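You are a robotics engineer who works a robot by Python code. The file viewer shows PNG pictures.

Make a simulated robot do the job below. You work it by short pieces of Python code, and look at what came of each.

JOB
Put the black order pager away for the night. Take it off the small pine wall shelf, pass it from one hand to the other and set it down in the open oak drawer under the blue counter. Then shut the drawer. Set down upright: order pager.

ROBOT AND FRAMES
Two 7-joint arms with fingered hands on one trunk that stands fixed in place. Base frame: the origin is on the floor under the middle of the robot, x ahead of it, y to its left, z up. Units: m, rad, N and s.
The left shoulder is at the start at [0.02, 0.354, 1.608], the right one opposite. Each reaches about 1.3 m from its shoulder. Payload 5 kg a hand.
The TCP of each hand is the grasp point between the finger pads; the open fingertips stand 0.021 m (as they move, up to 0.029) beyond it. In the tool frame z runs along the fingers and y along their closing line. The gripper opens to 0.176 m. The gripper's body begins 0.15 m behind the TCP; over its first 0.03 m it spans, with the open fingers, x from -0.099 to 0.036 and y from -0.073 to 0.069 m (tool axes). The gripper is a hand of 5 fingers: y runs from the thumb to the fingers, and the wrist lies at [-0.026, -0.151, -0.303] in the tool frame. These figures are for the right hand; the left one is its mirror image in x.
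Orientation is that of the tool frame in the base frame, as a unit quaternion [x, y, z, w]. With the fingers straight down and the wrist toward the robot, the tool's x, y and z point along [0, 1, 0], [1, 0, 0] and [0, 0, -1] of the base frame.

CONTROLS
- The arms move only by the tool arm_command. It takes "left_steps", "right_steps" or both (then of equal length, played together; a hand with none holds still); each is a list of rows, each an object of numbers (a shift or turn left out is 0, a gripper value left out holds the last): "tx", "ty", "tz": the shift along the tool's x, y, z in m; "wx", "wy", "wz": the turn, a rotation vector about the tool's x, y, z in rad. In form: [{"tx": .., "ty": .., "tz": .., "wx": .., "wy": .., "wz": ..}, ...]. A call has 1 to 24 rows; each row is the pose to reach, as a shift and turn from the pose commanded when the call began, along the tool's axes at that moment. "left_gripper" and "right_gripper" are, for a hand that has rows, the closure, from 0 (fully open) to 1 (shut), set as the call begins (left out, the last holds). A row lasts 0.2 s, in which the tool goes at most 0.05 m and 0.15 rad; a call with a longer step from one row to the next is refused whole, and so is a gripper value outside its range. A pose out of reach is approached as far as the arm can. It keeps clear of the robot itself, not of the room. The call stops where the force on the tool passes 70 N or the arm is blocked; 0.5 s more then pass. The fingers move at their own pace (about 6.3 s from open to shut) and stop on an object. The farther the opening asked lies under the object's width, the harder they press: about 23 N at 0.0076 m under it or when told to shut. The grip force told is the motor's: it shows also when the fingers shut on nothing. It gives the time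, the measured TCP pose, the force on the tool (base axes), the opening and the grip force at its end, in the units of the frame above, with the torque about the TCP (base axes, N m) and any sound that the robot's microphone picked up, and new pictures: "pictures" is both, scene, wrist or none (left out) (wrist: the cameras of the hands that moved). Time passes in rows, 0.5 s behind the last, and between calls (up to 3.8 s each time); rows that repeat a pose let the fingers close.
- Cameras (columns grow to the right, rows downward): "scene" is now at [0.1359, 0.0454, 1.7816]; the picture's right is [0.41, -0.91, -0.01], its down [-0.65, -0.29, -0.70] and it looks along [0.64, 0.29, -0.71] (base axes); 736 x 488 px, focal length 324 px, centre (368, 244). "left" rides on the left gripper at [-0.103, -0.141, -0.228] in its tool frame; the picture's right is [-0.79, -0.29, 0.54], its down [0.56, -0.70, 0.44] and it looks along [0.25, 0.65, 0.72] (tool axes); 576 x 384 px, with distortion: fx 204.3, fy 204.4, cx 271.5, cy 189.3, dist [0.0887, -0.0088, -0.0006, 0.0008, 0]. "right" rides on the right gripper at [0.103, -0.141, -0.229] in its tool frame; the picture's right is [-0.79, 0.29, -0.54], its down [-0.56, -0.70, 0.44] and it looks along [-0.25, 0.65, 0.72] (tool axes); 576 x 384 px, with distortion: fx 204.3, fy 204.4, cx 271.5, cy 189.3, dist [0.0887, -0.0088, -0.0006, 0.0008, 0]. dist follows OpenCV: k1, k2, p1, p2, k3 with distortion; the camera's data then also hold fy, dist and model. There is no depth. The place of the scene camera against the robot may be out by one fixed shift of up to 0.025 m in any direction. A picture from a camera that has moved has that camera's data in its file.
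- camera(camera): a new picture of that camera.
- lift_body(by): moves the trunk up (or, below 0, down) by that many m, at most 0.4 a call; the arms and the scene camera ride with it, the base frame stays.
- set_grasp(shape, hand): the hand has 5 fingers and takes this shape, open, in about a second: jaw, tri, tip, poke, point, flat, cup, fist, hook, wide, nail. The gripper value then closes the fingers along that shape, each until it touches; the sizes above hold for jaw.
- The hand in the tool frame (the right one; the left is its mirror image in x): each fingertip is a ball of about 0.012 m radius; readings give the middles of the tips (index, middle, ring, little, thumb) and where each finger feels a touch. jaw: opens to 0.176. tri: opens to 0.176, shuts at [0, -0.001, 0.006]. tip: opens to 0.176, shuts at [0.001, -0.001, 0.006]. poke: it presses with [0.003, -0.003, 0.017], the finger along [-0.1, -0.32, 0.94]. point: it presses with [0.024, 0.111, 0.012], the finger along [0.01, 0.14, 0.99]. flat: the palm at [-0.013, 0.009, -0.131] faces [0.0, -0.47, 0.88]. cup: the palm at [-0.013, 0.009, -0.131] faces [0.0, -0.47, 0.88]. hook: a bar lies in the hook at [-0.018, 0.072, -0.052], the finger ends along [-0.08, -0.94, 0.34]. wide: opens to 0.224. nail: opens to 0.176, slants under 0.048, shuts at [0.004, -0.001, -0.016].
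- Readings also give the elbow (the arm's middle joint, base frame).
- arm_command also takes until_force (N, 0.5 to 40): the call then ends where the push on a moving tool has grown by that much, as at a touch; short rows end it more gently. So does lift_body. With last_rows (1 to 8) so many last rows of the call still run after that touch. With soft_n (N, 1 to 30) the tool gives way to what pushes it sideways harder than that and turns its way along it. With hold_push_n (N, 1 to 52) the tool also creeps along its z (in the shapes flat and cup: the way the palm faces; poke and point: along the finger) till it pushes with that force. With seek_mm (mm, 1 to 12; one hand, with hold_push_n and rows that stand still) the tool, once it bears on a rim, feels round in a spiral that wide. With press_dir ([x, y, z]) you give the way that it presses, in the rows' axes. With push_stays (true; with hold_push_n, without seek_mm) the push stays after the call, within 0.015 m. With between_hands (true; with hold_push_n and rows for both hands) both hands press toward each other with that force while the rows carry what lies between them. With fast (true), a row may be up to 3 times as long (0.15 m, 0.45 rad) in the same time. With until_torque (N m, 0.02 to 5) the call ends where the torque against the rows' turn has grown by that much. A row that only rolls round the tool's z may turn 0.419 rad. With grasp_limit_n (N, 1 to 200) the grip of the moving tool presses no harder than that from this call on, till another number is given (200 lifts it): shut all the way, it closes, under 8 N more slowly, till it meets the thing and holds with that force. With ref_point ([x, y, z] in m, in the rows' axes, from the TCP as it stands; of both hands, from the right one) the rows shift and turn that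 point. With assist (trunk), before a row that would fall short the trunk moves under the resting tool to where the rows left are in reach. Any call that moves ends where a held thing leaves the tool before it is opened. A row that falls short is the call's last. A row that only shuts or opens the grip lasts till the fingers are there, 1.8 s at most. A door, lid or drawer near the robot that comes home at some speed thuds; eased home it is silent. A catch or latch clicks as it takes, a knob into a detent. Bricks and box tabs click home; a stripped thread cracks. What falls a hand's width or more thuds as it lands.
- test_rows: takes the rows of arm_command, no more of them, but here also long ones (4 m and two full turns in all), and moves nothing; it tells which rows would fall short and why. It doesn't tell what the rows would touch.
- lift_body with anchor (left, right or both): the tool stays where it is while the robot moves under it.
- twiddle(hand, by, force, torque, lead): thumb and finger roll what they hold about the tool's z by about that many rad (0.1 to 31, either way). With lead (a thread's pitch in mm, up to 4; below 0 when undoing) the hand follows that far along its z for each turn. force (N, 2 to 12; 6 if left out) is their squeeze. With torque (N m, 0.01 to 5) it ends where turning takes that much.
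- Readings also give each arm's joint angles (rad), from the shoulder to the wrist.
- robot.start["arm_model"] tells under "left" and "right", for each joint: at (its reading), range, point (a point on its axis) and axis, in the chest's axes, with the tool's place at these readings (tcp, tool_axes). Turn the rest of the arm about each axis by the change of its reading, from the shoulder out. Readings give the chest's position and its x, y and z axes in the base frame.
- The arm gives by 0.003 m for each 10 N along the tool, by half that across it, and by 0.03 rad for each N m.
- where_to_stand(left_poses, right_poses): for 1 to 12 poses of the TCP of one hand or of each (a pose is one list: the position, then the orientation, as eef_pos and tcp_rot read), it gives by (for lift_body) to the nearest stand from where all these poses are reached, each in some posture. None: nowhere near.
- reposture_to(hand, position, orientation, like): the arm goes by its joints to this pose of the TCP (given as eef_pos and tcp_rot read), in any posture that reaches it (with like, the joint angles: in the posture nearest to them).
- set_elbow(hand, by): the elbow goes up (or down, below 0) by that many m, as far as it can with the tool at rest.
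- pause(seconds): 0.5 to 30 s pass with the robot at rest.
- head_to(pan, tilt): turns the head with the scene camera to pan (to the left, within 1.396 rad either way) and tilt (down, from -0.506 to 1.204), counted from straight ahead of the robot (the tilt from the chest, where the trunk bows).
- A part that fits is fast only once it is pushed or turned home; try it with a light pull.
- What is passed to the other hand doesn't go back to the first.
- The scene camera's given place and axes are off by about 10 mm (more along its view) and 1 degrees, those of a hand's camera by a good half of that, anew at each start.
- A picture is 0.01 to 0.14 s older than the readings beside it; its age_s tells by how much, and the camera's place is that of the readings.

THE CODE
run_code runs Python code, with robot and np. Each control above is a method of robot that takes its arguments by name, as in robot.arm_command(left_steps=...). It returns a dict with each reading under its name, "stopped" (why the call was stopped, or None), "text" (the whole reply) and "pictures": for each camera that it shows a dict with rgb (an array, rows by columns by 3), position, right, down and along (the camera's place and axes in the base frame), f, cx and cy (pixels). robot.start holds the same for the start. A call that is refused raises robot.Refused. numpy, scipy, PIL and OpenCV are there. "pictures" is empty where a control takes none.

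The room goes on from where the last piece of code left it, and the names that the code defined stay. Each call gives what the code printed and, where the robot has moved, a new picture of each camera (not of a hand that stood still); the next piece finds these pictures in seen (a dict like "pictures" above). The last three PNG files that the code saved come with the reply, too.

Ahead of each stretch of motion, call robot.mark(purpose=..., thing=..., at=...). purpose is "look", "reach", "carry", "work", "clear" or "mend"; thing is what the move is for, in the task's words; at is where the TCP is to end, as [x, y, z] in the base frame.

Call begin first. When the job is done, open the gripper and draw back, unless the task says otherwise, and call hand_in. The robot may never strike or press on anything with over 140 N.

Request:
begin()

```text
The code runs in /workdir/runs/start0.
time: 0.0
left_eef_pos: [0.4403, 0.5485, 1.4627]
left_tcp_rot: [0.706, 0.708, -0.002, 0.003]
left_wrist_force: [-0.2, -0.3, -0.3]
left_torque: [0.01, 0.04, 0.0]
left_opening: 0.1761
left_grip_force: 0.1
left_shape: jaw
left_fingertips: [[-0.0114, 0.1002, 0.0056], [0.0186, 0.1005, 0.0067], [0.0489, 0.1004, -0.0001], [0.0747, 0.0978, -0.0323], [-0.0004, -0.1011, 0.0034]]
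left_joint angles: [0.962, 2.053, -0.628, 2.517, 1.63, -1.035, 0.716]
left_elbow: [-0.1367, 0.8059, 1.7548]
right_eef_pos: [0.557, 0.0728, 1.5021]
right_tcp_rot: [0.707, 0.707, -0.001, 0.001]
right_wrist_force: [0.6, -0.5, 0.2]
right_torque: [0.03, 0.02, 0.02]
right_opening: 0.1757
right_grip_force: 0.0
right_shape: jaw
right_fingertips: [[0.0113, 0.1002, 0.0061], [-0.019, 0.1006, 0.007], [-0.0482, 0.1013, -0.0002], [-0.0751, 0.098, -0.0316], [0.0005, -0.1006, 0.0043]]
right_joint angles: [1.944, 0.171, -1.447, 2.012, -1.799, 1.756, -1.339]
right_elbow: [0.4856, -0.4059, 1.7897]
trunk travel left (down, up): [-0.766, 0.035]
chest position: [0.024, -0.0005, 1.6076]
chest axes: [[0.9999, -0.0003, -0.0144], [0.0003, 1.0, -0.0002], [0.0144, 0.0002, 0.9999]]
head pan, tilt: [0.422, 0.78]
at 0 s; pictures: scene, right, left
```

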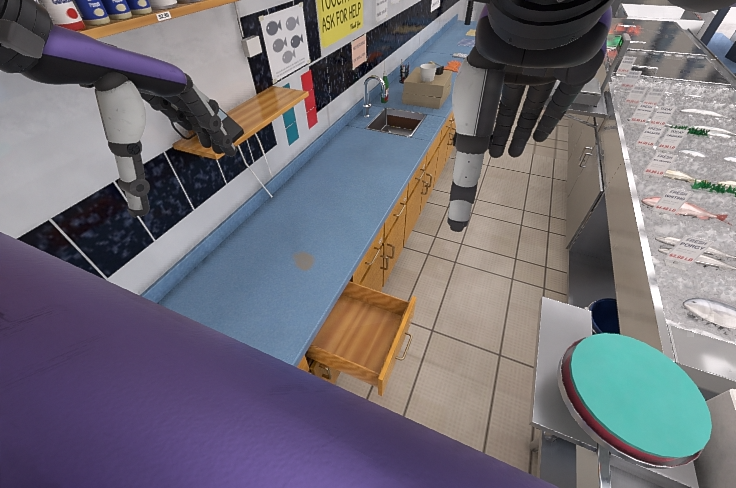

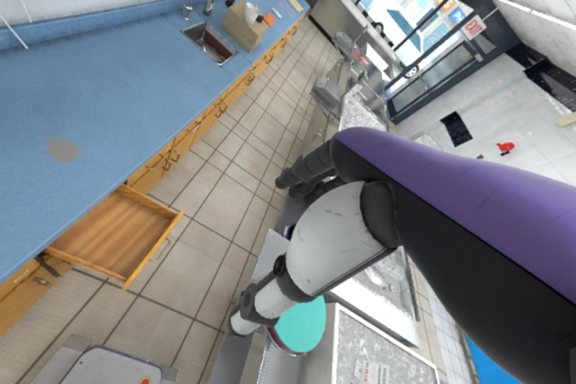

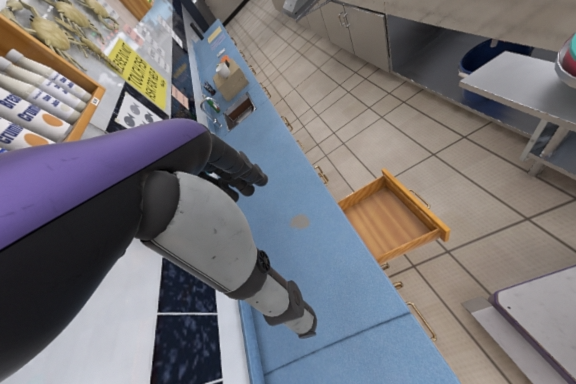

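```python
from PIL import Image
import cv2, json
s=robot.start
print(s.keys())
for k,v in s['pictures'].items():
    print(k,{a:(b if a!='rgb' else b.shape) for a,b in v.items()})
print(s['arm_model'])
def crop(p,box,sc,name):
    im=Image.fromarray(p['rgb']).crop(box)
    im=im.resize((im.width*sc,im.height*sc),Image.BICUBIC); im.save(name)
P0=s['pictures']
crop(P0['scene'],(140,60,340,220),5,'a.png')
crop(P0['scene'],(270,250,450,410),5,'b.png')
```

```text
dict_keys(['stopped', 'text', 'time', 'left_eef_pos', 'left_tcp_rot', 'left_wrist_force', 'left_torque', 'left_opening', 'left_grip_force', 'left_shape', 'left_fingertips', 'left_joint angles', 'left_elbow', 'right_eef_pos', 'right_tcp_rot', 'right_wrist_force', 'right_torque', 'right_opening', 'right_grip_force', 'right_shape', 'right_fingertips', 'right_joint angles', 'right_elbow', 'trunk travel left (down, up)', 'chest position', 'chest axes', 'head pan, tilt', 'pictures', 'arm_model'])
scene {'position': array([0.1359, 0.0454, 1.7816]), 'right': array([ 0.4098, -0.9122, -0.0057]), 'down': array([-0.6512, -0.2881, -0.7021]), 'along': array([ 0.6388,  0.2914, -0.712 ]), 'f': 323.6, 'cx': 368.0, 'cy': 244.0, 'age_s': 0.031, 'rgb': (488, 736, 3)}
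right {'position': array([0.4154, 0.1765, 1.7303]), 'right': array([ 0.2858, -0.7912,  0.5407]), 'down': array([-0.7036, -0.5563, -0.4422]), 'along': array([ 0.6506, -0.254 , -0.7156]), 'f': 204.3, 'cx': 271.5, 'cy': 189.3, 'fy': 204.4, 'dist': array([ 0.0887, -0.0088, -0.0006,  0.0008,  0.    ]), 'model': 'radial', 'age_s': 0.036, 'rgb': (384, 576, 3)}
left {'position': array([0.2994, 0.4466, 1.6918]), 'right': array([-0.2834, -0.7957, -0.5352]), 'down': array([-0.7055,  0.5511, -0.4457]), 'along': array([ 0.6496,  0.2513, -0.7176]), 'f': 204.3, 'cx': 271.5, 'cy': 189.3, 'fy': 204.4, 'dist': array([ 0.0887, -0.0088, -0.0006,  0.0008,  0.    ]), 'model': 'radial', 'age_s': 0.034, 'rgb': (384, 576, 3)}
{'left': {'at': [0.96115, 2.05233, -0.62867, 2.51694, 1.62996, -1.03463, 0.71541], 'range': [[-1.15192, 2.96706], [-0.40143, 2.56563], [-2.56563, 2.56563], [0.03491, 2.51327], [-2.86234, 2.86234], [-2.00713, 2.00713], [-3.00197, 3.00197]], 'point': [[-0.0029, 0.2681, 0.0004], [-0.0029, 0.3539, 0.0005], [-0.0603, 0.4866, 0.0394], [-0.1617, 0.8063, 0.144], [-0.0214, 0.7509, 0.1623], [0.2383, 0.5755, 0.1654], [0.2726, 0.5754, 0.1225]], 'axis': [[0.0, -1.0, -0.0002], [0.5608, -0.0001, 0.8279], [0.3834, -0.8863, -0.2599], [0.2637, 0.3747, -0.8889], [-0.8286, 0.5597, -0.0099], [-0.5085, -0.76, -0.4047], [-0.6245, 0.002, 0.781]], 'slides': [False, False, False, False, False, False, False], 'tcp': [0.3977, 0.5481, -0.1326], 'tool_axes': [[-0.005, 1.0, -0.0065], [0.9996, 0.0052, 0.0287], [0.0287, -0.0064, -0.9996]]}, 'right': {'at': [1.9436, 0.17139, -1.44705, 2.01289, -1.79891, 1.7558, -1.33919], 'range': [[-1.15192, 2.96706], [-0.40143, 2.56563], [-2.56563, 2.56563], [0.03491, 2.51327], [-2.86234, 2.86234], [-2.00713, 2.00713], [-3.00197, 3.00197]], 'point': [[-0.0029, -0.2686, 0.0003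], [-0.0029, -0.3544, 0.0003], [0.1338, -0.3799, 0.056], [0.4567, -0.4036, 0.1925], [0.4459, -0.2528, 0.2079], [0.3547, 0.047, 0.2086], [0.3891, 0.0469, 0.1656]], 'axis': [[0.0, -1.0, -0.0002], [0.3774, 0.0002, -0.9261], [0.9125, -0.1706, 0.3718], [-0.394, -0.1217, 0.911], [-0.2909, 0.9567, 0.002], [-0.7602, -0.2299, -0.6076], [0.6245, -0.0007, -0.7811]], 'slides': [False, False, False, False, False, False, False], 'tcp': [0.5141, 0.073, -0.0896], 'tool_axes': [[0.0002, 1.0, -0.0007], [0.9996, -0.0002, 0.0287], [0.0287, -0.0007, -0.9996]]}}
at 0 s; pictures: a.png, b.png
```

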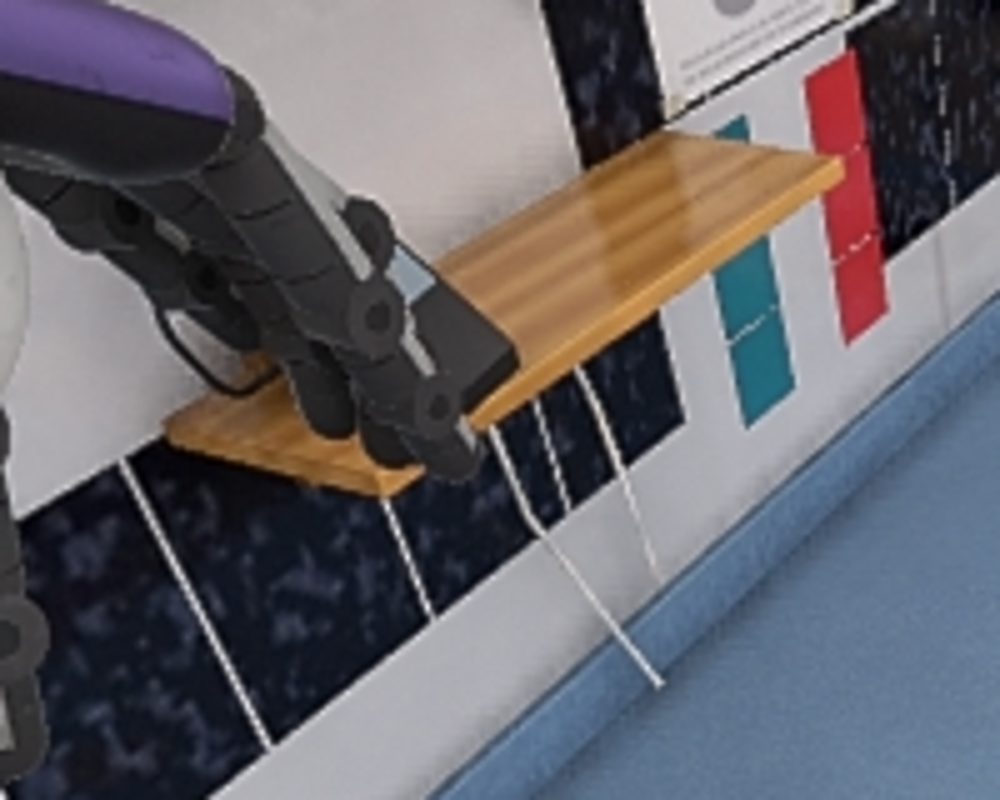

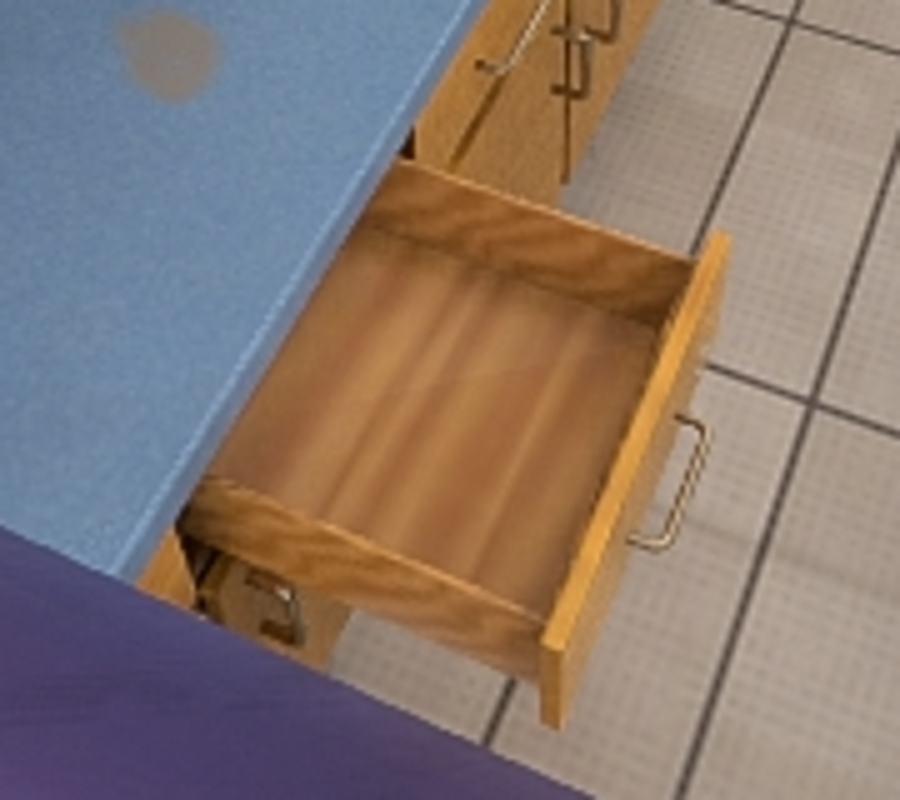

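```python
from scipy.spatial.transform import Rotation as R, Slerp
def ray(p,u,v):
    if 'dist' in p:
        K=np.array([[p['f'],0,p['cx']],[0,p['fy'],p['cy']],[0,0,1]])
        x,y=cv2.undistortPoints(np.array([[[u,v]]],float),K,np.array(p['dist']))[0,0]
    else:
        x,y=(u-p['cx'])/p['f'],(v-p['cy'])/p['f']
    d=np.array(p['right'])*x+np.array(p['down'])*y+np.array(p['along'])
    return np.array(p['position']),d/np.linalg.norm(d)
def proj(p,X):
    X=np.atleast_2d(X)-p['position']
    c=np.stack([X@p['right'],X@p['down'],X@p['along']],1)
    if 'dist' in p:
        K=np.array([[p['f'],0,p['cx']],[0,p['fy'],p['cy']],[0,0,1]])
        return cv2.projectPoints(c,np.zeros(3),np.zeros(3),K,np.array(p['dist']))[0][:,0]
    return np.stack([c[:,0]/c[:,2]*p['f']+p['cx'],c[:,1]/c[:,2]*p['f']+p['cy']],1)
def tri(obs):
    A=np.zeros((3,3));b=np.zeros(3);rs=[]
    for p,u,v in obs:
        o,d=ray(p,u,v);M=np.eye(3)-np.outer(d,d);A+=M;b+=M@o;rs.append((o,M))
    X=np.linalg.solve(A,b)
    return X,[round(float(np.linalg.norm(M@(X-o))),4) for o,M in rs]
def onplane(p,u,v,ax,val):
    o,d=ray(p,u,v);return o+d*(val-o[ax])/d[ax]
np.set_printoptions(precision=4,suppress=True)
crop(P0['right'],(20,160,200,310),6,'a.png')
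crop(P0['left'],(320,150,470,300),6,'b.png')
crop(P0['right'],(0,0,200,150),5,'c.png')
```

```text
at 0 s; pictures: a.png, b.png, c.png
```

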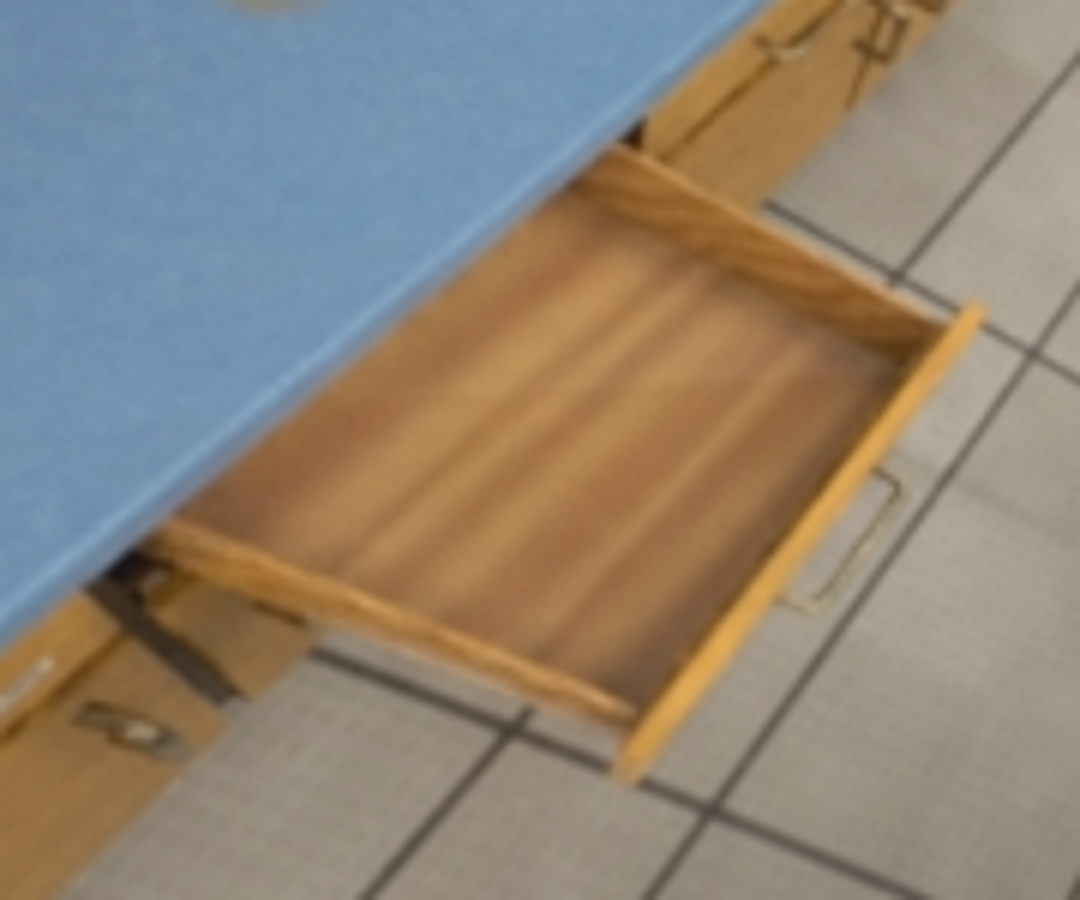

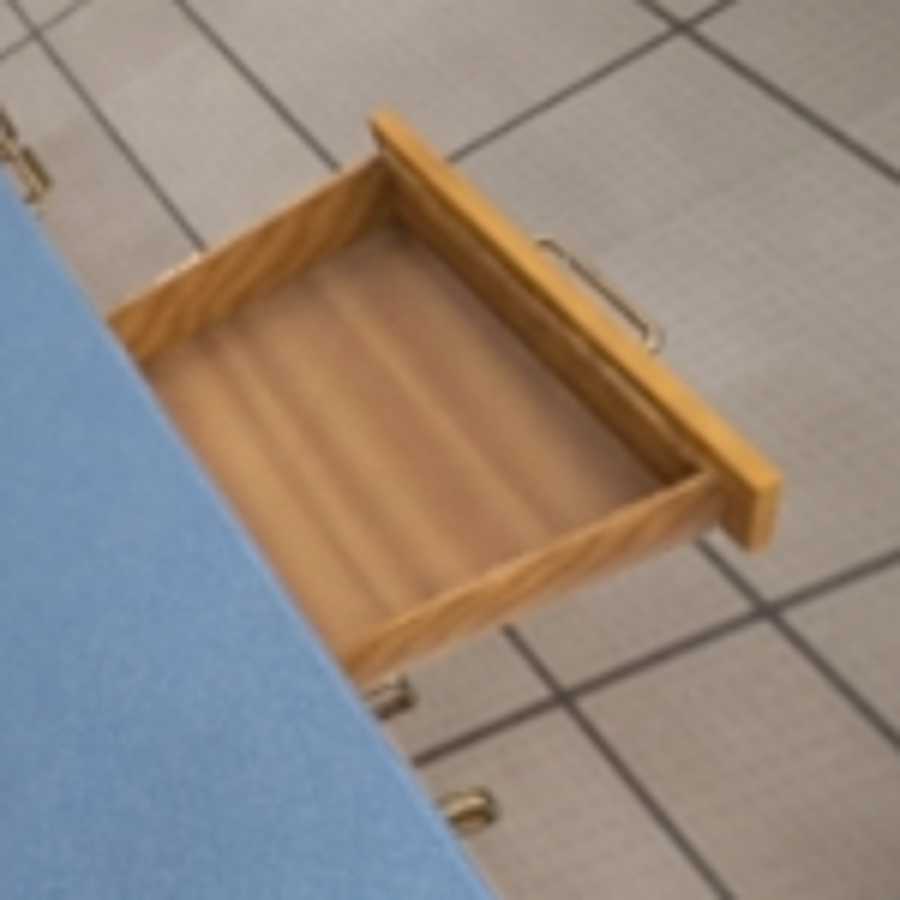

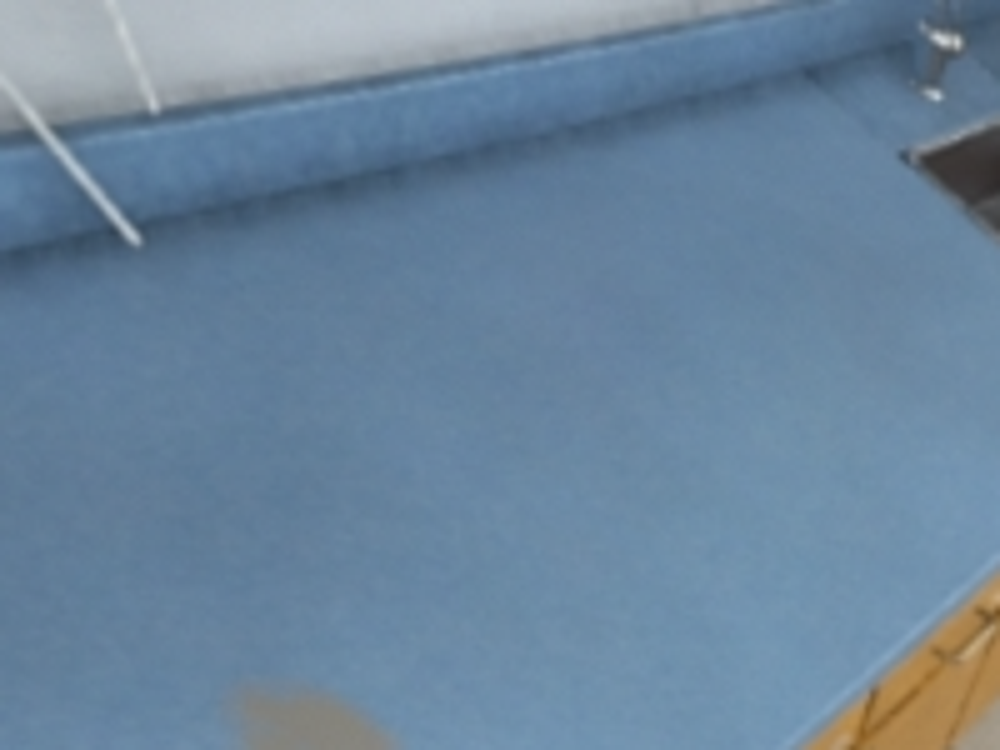

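```python
def S(x,y): return (P0['scene'],270+x/5-.5,250+y/5-.5)
def S2(x,y): return (P0['scene'],140+x/5-.5,60+y/5-.5)
def Rr(x,y): return (P0['right'],20+x/6-.5,160+y/6-.5)
def L(x,y): return (P0['left'],320+x/6-.5,150+y/6-.5)
print('front far top',tri([S(722,233),Rr(975,308),L(380,116)]))
print('front near top',tri([S(553,645),Rr(632,760),L(768,482)]))
print('front near bottom',tri([S(553,728),Rr(626,782),L(760,547)]))
print('side far top/front',tri([S(694,263),Rr(945,327),L(383,155)]))
print('side near top/front',tri([S(545,622),Rr(636,715),L(708,472)]))
print('floor far/front',tri([S(660,330),Rr(900,365),L(395,222)]))
print('handle far',tri([S(707,428),Rr(900,487),L(553,243)]))
print('handle near',tri([S(660,545),Rr(812,610),L(657,335)]))
print('stain',tri([(P0['scene'],304,260),(P0['right'],63,150),(P0['left'],299.5,221)]))
print('rod end',tri([S2(660,685),(P0['right'],138/5-.5,243/5-.5)]))
print('rod end2',tri([S2(660,583),(P0['right'],156/5-.5,111/5-.5)]))
for z in (0.9,0.92):
    print(z,[onplane(*S(*q),2,z) for q in [(470,0),(110,570)]],[onplane(*Rr(*q),2,z) for q in [(740,0),(0,625)]],[onplane(*L(*q),2,z) for q in [(0,170),(495,895)]])
    print([onplane(*S2(*q),2,z) for q in [(530,800),(1000,370)]])
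```

```text
front far top (array([0.8983, 0.2051, 0.6932]), [0.0168, 0.0087, 0.0089])
front near top (array([0.5358, 0.203 , 0.6961]), [0.0166, 0.0086, 0.0094])
front near bottom (array([0.5388, 0.2009, 0.5409]), [0.0168, 0.0074, 0.0101])
side far top/front (array([0.8823, 0.2182, 0.6648]), [0.0148, 0.0069, 0.0092])
side near top/front (array([0.5602, 0.2178, 0.6687]), [0.0154, 0.0085, 0.0079])
floor far/front (array([0.8665, 0.2328, 0.581 ]), [0.0116, 0.0046, 0.0082])
handle far (array([0.7667, 0.1681, 0.6239]), [0.0181, 0.0075, 0.0108])
handle near (array([0.6637, 0.1679, 0.6282]), [0.0149, 0.0088, 0.0073])
stain (array([0.8604, 0.6933, 0.7359]), [0.0135, 0.0084, 0.0073])
rod end (array([1.1144, 1.0168, 0.8119]), [0.0031, 0.0031])
rod end2 (array([1.1652, 1.03  , 0.895 ]), [0.0015, 0.0015])
0.9 [array([0.8935, 0.4098, 0.9   ]), array([0.4099, 0.4096, 0.9   ])] [array([0.9013, 0.4359, 0.9   ]), array([0.4707, 0.43  , 0.9   ])] [array([0.9023, 0.4802, 0.9   ]), array([0.3735, 0.4773, 0.9   ])]
[array([0.8514, 0.9295, 0.9   ]), array([1.6778, 0.9239, 0.9   ])]
0.92 [array([0.8763, 0.4015, 0.92  ]), array([0.4037, 0.4013, 0.92  ])] [array([0.8896, 0.4297, 0.92  ]), array([0.4694, 0.4239, 0.92  ])] [array([0.8871, 0.4793, 0.92  ]), array([0.3717, 0.4765, 0.92  ])]
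[array([0.8352, 0.9094, 0.92  ]), array([1.6428, 0.904 , 0.92  ])]
at 0 s; pictures: none, as the robot has not moved
```

```python
for yw in (1.08,1.12):
    a=onplane(*S2(165,420),1,yw);b=onplane(*S2(665,130),1,yw);print(a,b)
    z=(a[2]+b[2])/2
    print([onplane(*S2(*q),2,z) for q in [(385,470),(843,158),(520,368),(470,410)]])
Image.fromarray(P0['scene']['rgb']).resize((1472,976),Image.BICUBIC).save('a.png')
Image.fromarray(P0['left']['rgb']).resize((1440,960),Image.BICUBIC).save('b.png')
Image.fromarray(P0['right']['rgb']).resize((1440,960),Image.BICUBIC).save('c.png')
```

```text
[0.7947 1.08   1.2371] [1.3697 1.08   1.2413]
[array([0.801 , 0.8902, 1.2392]), array([1.3812, 0.8984, 1.2392]), array([0.9501, 0.9021, 1.2392]), array([0.887 , 0.8934, 1.2392])]
[0.8202 1.12   1.216 ] [1.4174 1.12   1.2205]
[array([0.8267, 0.9229, 1.2182]), array([1.4293, 0.9314, 1.2182]), array([0.9816, 0.9352, 1.2182]), array([0.916 , 0.9262, 1.2182])]
at 0 s; pictures: a.png, b.png, c.png
```

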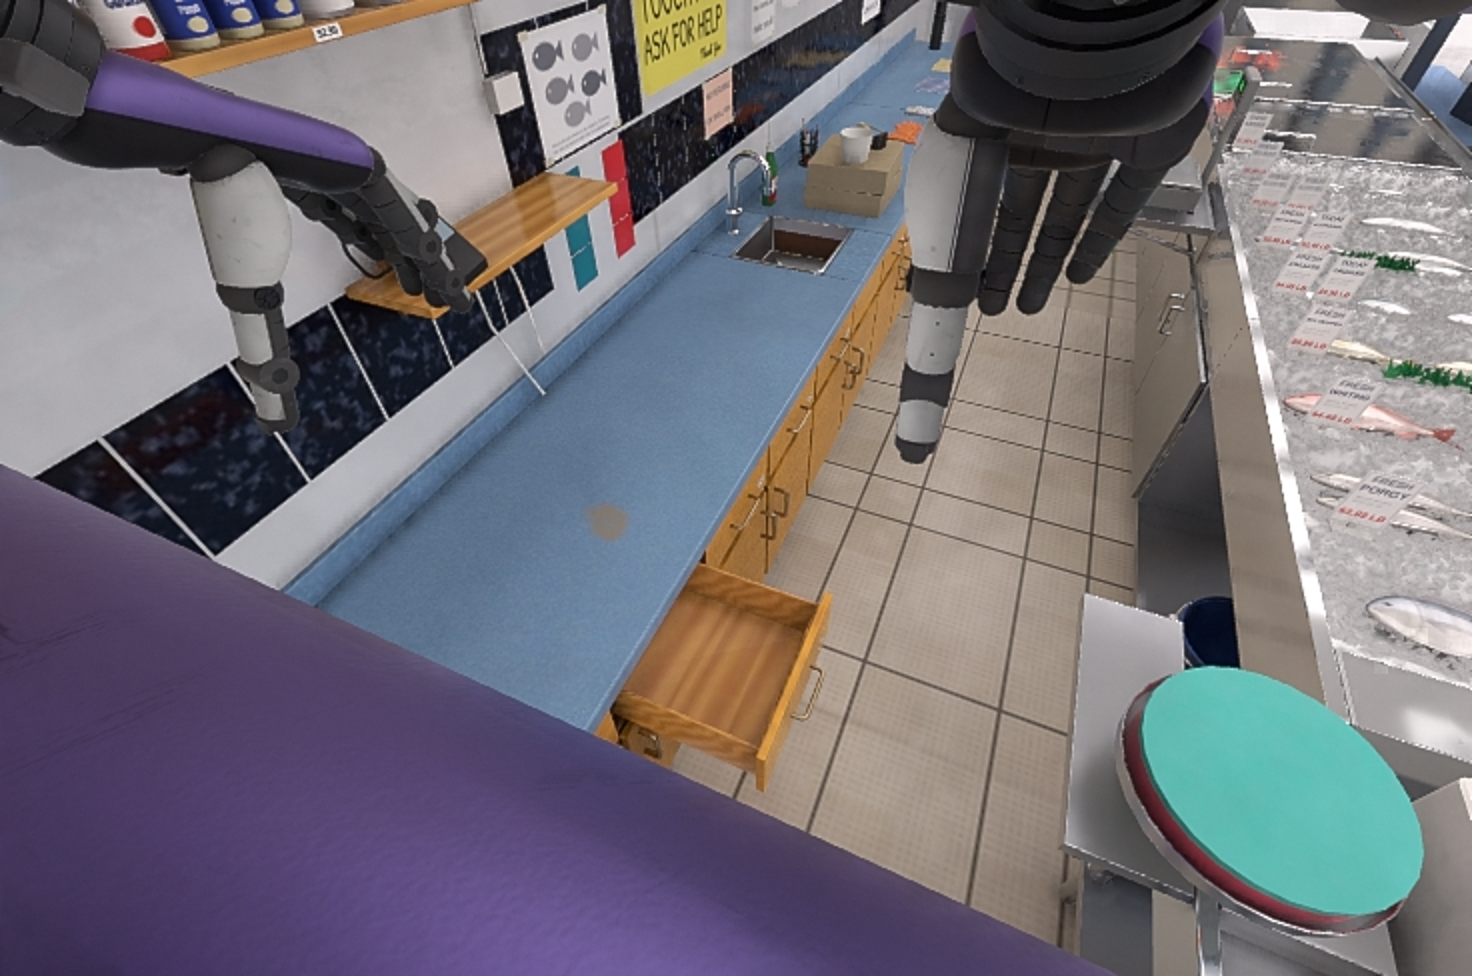

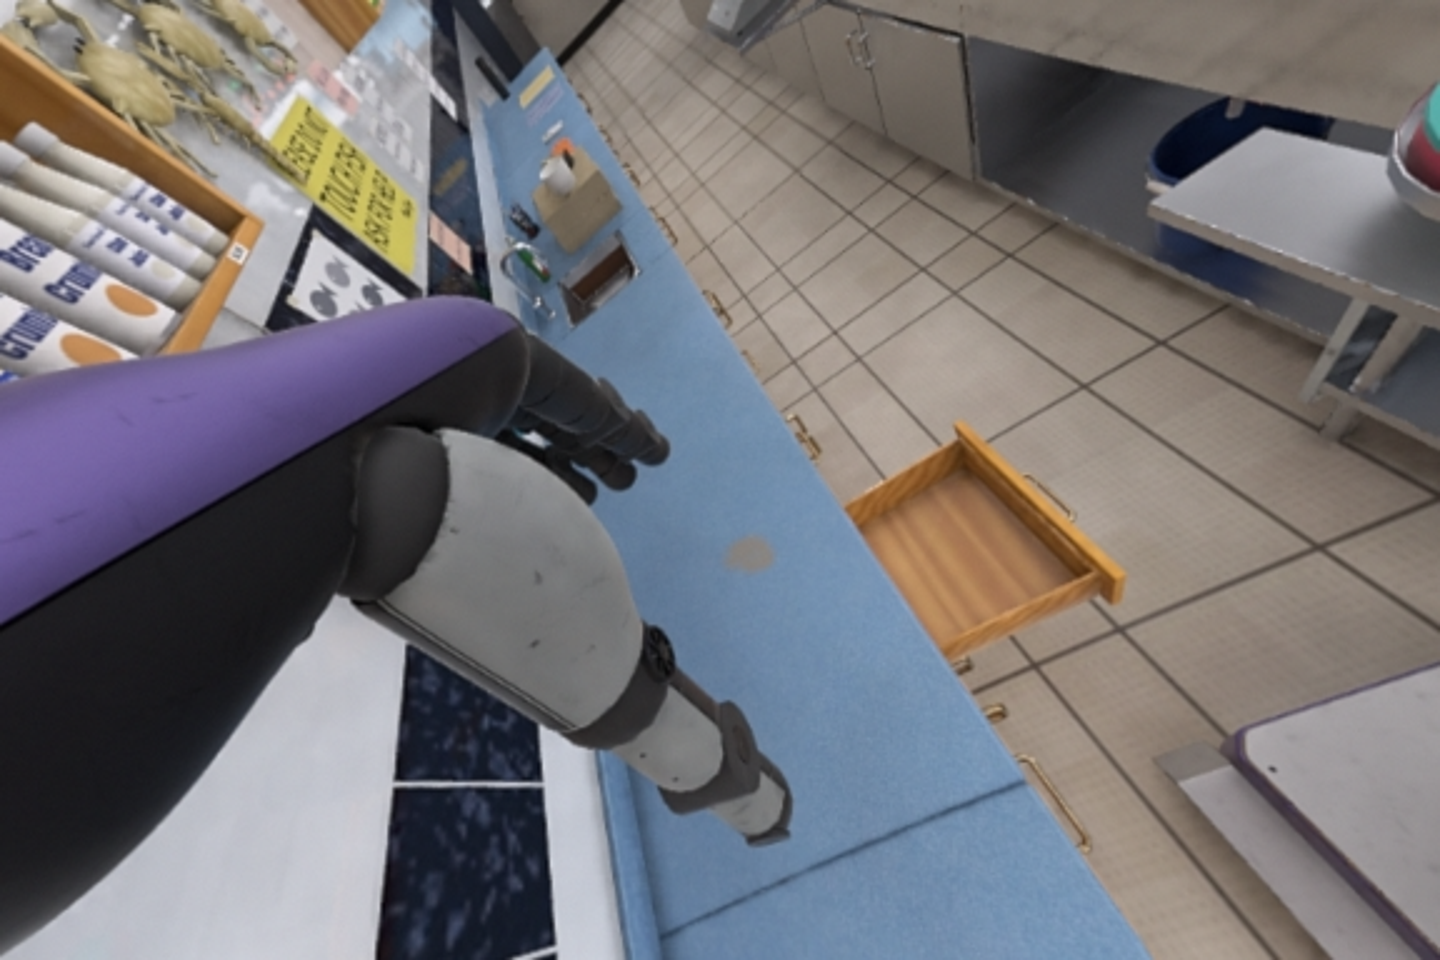

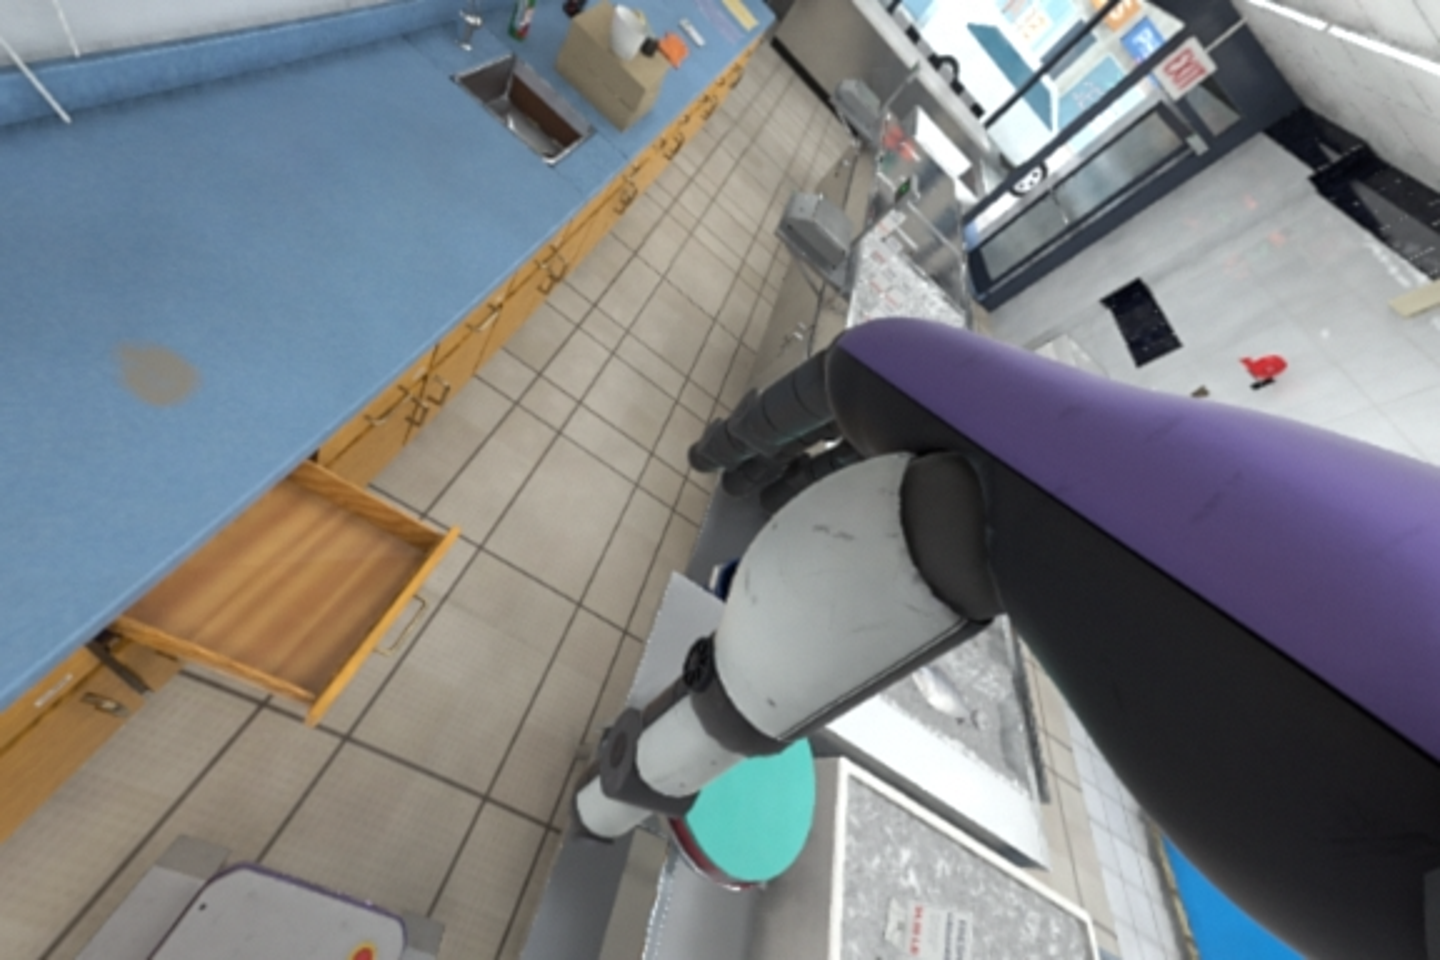

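```python
ims=[robot.camera(camera='scene')['pictures']['scene']['rgb'].astype(float) for i in range(6)]
av=dict(P0['scene']);av['rgb']=(255*(np.mean(ims,0)/255)**0.6).astype(np.uint8)
crop(av,(160,90,260,170),11,'a.png')
print([onplane(P0['scene'],u,v,1,0.9) for u,v in [(95,38),(235,2)]])
print(tri([(P0['scene'],163.5,16),(P0['left'],238/2.5,253/2.5)]))
for z in (1.25,1.27):
  print([onplane(*S2(*q),2,z) for q in [(515,345),(400,240),(462,388)]])
r=robot.camera(camera='scene');print(r['text'])
```

```text
[array([0.6219, 0.9   , 1.6029]), array([1.0638, 0.9   , 1.6027])]
(array([0.5759, 0.6068, 1.6683]), [0.0012, 0.0012])
[array([0.9605, 0.9113, 1.25  ]), array([1.0691, 1.1151, 1.25  ]), array([0.8944, 0.9026, 1.25  ])]
[array([0.9295, 0.8788, 1.27  ]), array([1.034 , 1.0749, 1.27  ]), array([0.8659, 0.8703, 1.27  ])]
taken
at 0 s; pictures: a.png
```

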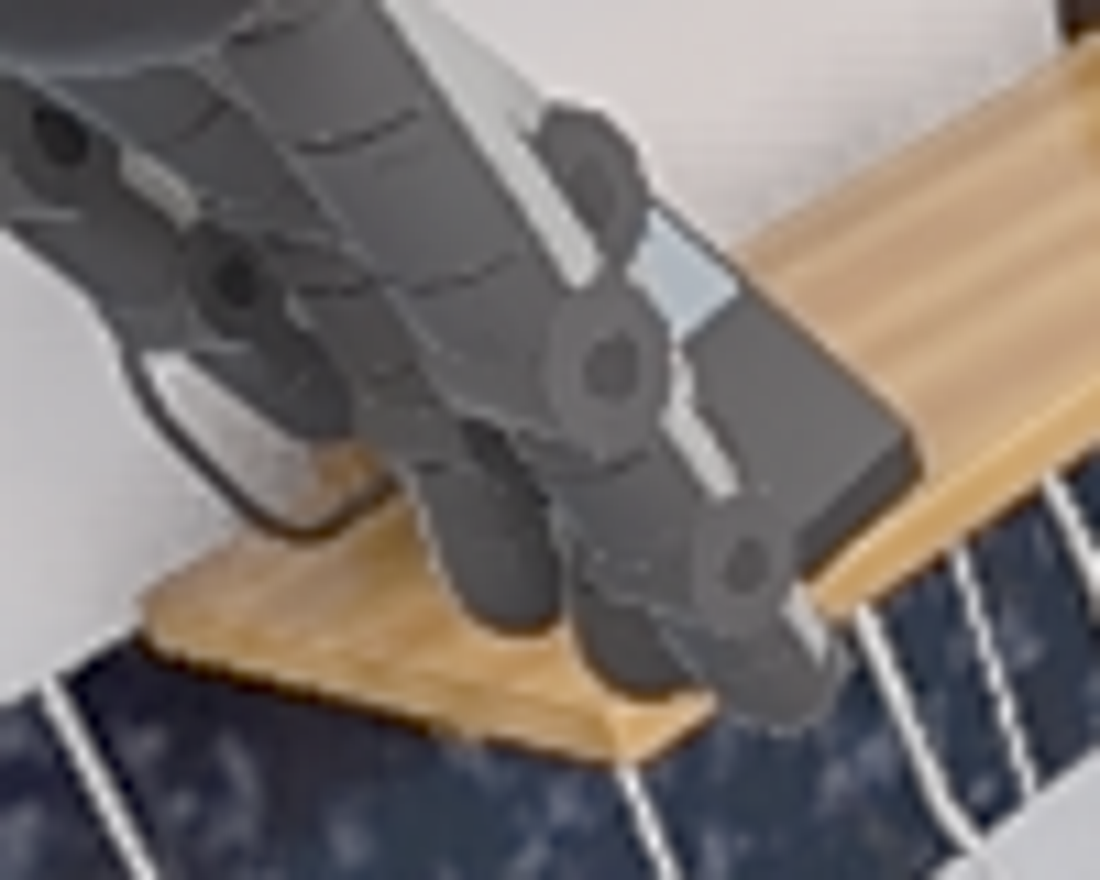

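```python
robot.mark(purpose='look',thing='small pine wall shelf',at=list(s['left_eef_pos']))
r=robot.head_to(pan=0.85,tilt=0.35);print(r['text'])
P1=r['pictures']['scene'];print({a:b for a,b in P1.items() if a!='rgb'})
Image.fromarray(P1['rgb']).resize((1472,976),Image.BICUBIC).save('a.png')
```

```text
time: 1.3
left_eef_pos: [0.4388, 0.5476, 1.4617]
left_tcp_rot: [0.705, 0.71, -0.004, 0.002]
left_wrist_force: [-0.4, 0.4, -0.1]
left_torque: [-0.03, 0.06, -0.01]
left_opening: 0.1761
left_grip_force: 0.0
left_shape: jaw
left_fingertips: [[-0.0114, 0.1002, 0.0056], [0.0186, 0.1005, 0.0067], [0.0489, 0.1004, -0.0001], [0.0747, 0.0978, -0.0323], [-0.0004, -0.1011, 0.0034]]
left_joint angles: [0.956, 2.053, -0.628, 2.519, 1.628, -1.031, 0.719]
left_elbow: [-0.1367, 0.8059, 1.7548]
right_eef_pos: [0.5578, 0.0731, 1.5025]
right_tcp_rot: [0.707, 0.707, -0.001, 0.001]
right_wrist_force: [0.4, 0.8, -0.4]
right_torque: [0.01, 0.02, 0.0]
right_opening: 0.1757
right_grip_force: 0.1
right_shape: jaw
right_fingertips: [[0.0113, 0.1002, 0.0061], [-0.019, 0.1006, 0.007], [-0.0482, 0.1013, -0.0002], [-0.0751, 0.098, -0.0316], [0.0005, -0.1006, 0.0043]]
right_joint angles: [1.943, 0.173, -1.447, 2.014, -1.799, 1.756, -1.34]
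right_elbow: [0.4833, -0.4008, 1.7938]
trunk travel left (down, up): [-0.766, 0.035]
chest position: [0.0237, -0.0006, 1.6076]
chest axes: [[0.9999, -0.0003, -0.0142], [0.0003, 1.0, -0.0001], [0.0142, 0.0001, 0.9999]]
head pan, tilt: [0.852, 0.349]
{'position': array([0.1221, 0.0986, 1.8343]), 'right': array([ 0.7519, -0.6592, -0.0105]), 'down': array([-0.2391, -0.2579, -0.9361]), 'along': array([ 0.6144,  0.7063, -0.3515]), 'f': 323.6, 'cx': 368.0, 'cy': 244.0, 'age_s': 0.024}
at 1 s; pictures: scene, a.png
```

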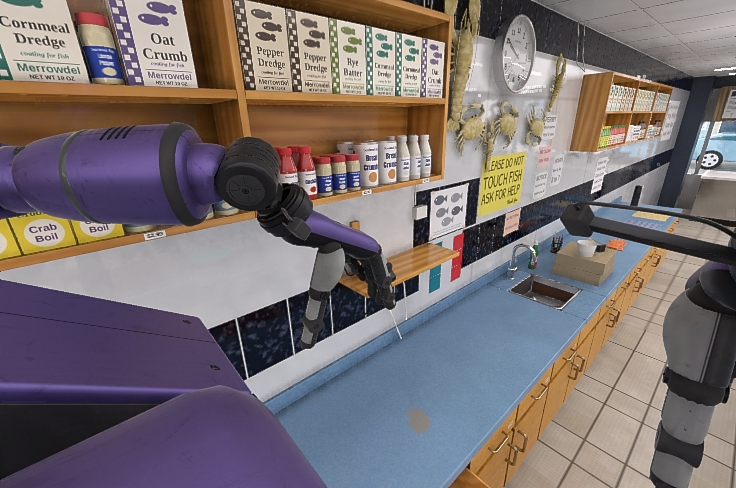

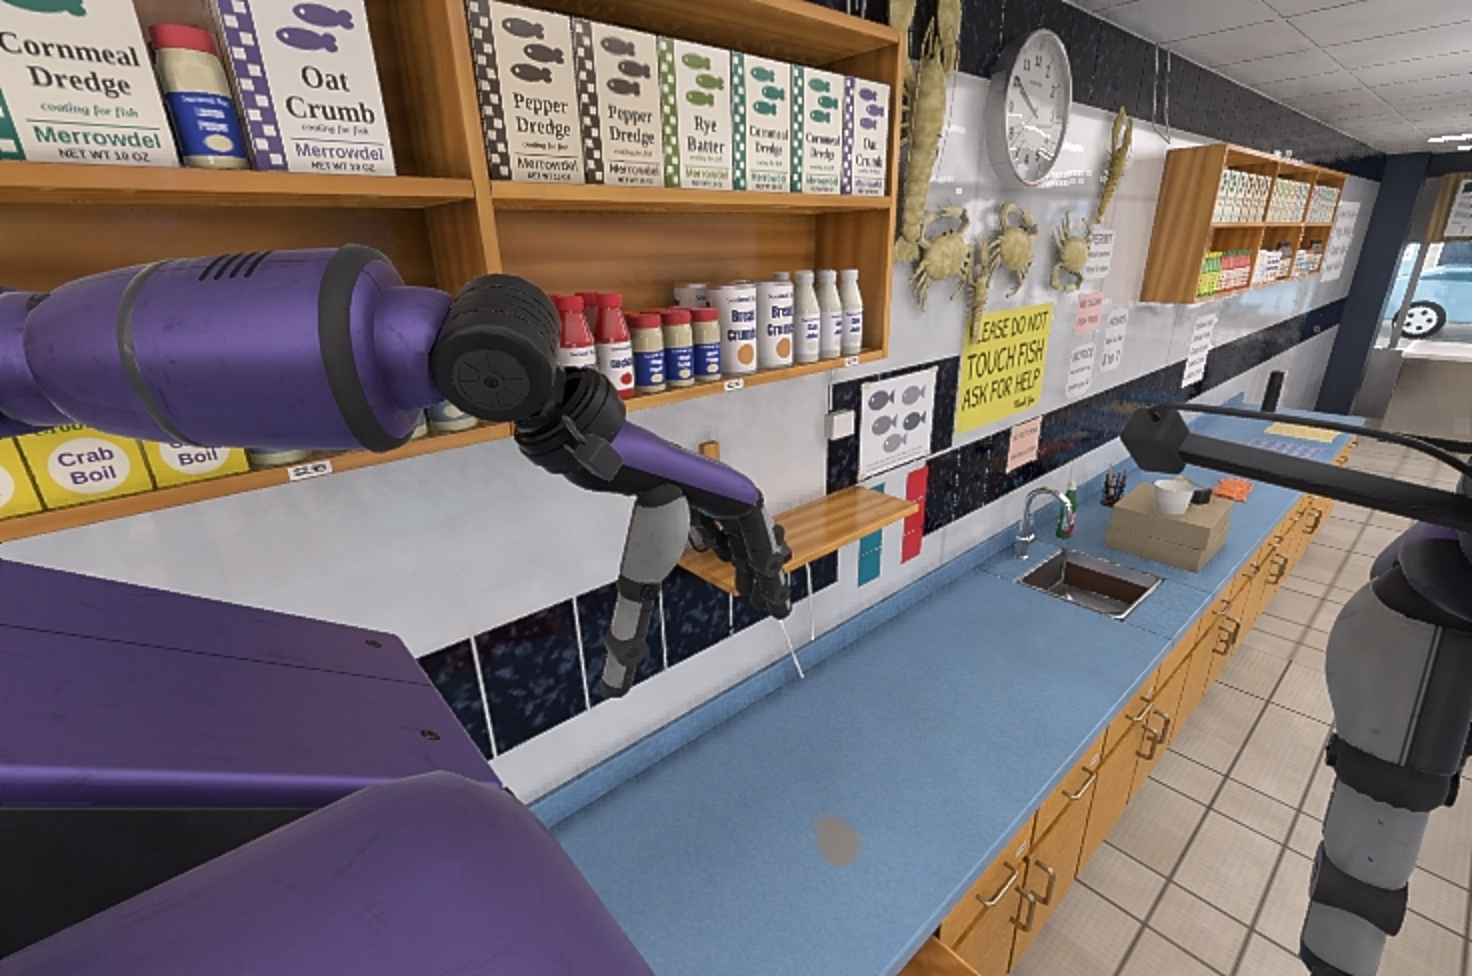

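```python
def avg(cam,n=5):
    ps=[robot.camera(camera=cam)['pictures'][cam] for i in range(n)]
    p=dict(ps[-1]);p['rgb']=np.mean([q['rgb'].astype(float) for q in ps],0).round().astype(np.uint8);return p
from PIL import ImageDraw
def gcrop(p,box,sc,name,step=10,gam=1.0,pts=None):
    a=(255*(p['rgb']/255.)**gam).astype(np.uint8)
    im=Image.fromarray(a).crop(box);im=im.resize((im.width*sc,im.height*sc),Image.BICUBIC)
    d=ImageDraw.Draw(im)
    for u in range((box[0]//step+1)*step,box[2],step):
        x=(u-box[0]+.5)*sc;d.line([(x,0),(x,8)],fill='red');d.text((x-8,9),str(u),fill='red')
    for v in range((box[1]//step+1)*step,box[3],step):
        y=(v-box[1]+.5)*sc;d.line([(0,y),(8,y)],fill='red');d.text((9,y-5),str(v),fill='red')
    if pts is not None:
        for u,v in proj(p,np.array(pts)):
            x=(u-box[0]+.5)*sc;y=(v-box[1]+.5)*sc;d.ellipse([x-3,y-3,x+3,y+3],outline='lime')
    im.save(name)
PL=avg('left');PR=avg('right');P1=avg('scene')
gcrop(P1,(320,160,480,320),6,'a.png',gam=.7)
gcrop(PL,(60,20,280,150),6,'b.png')
gcrop(P0['scene'],(220,0,480,150),5,'c.png')
```

```text
at 1 s; pictures: a.png, b.png, c.png
```

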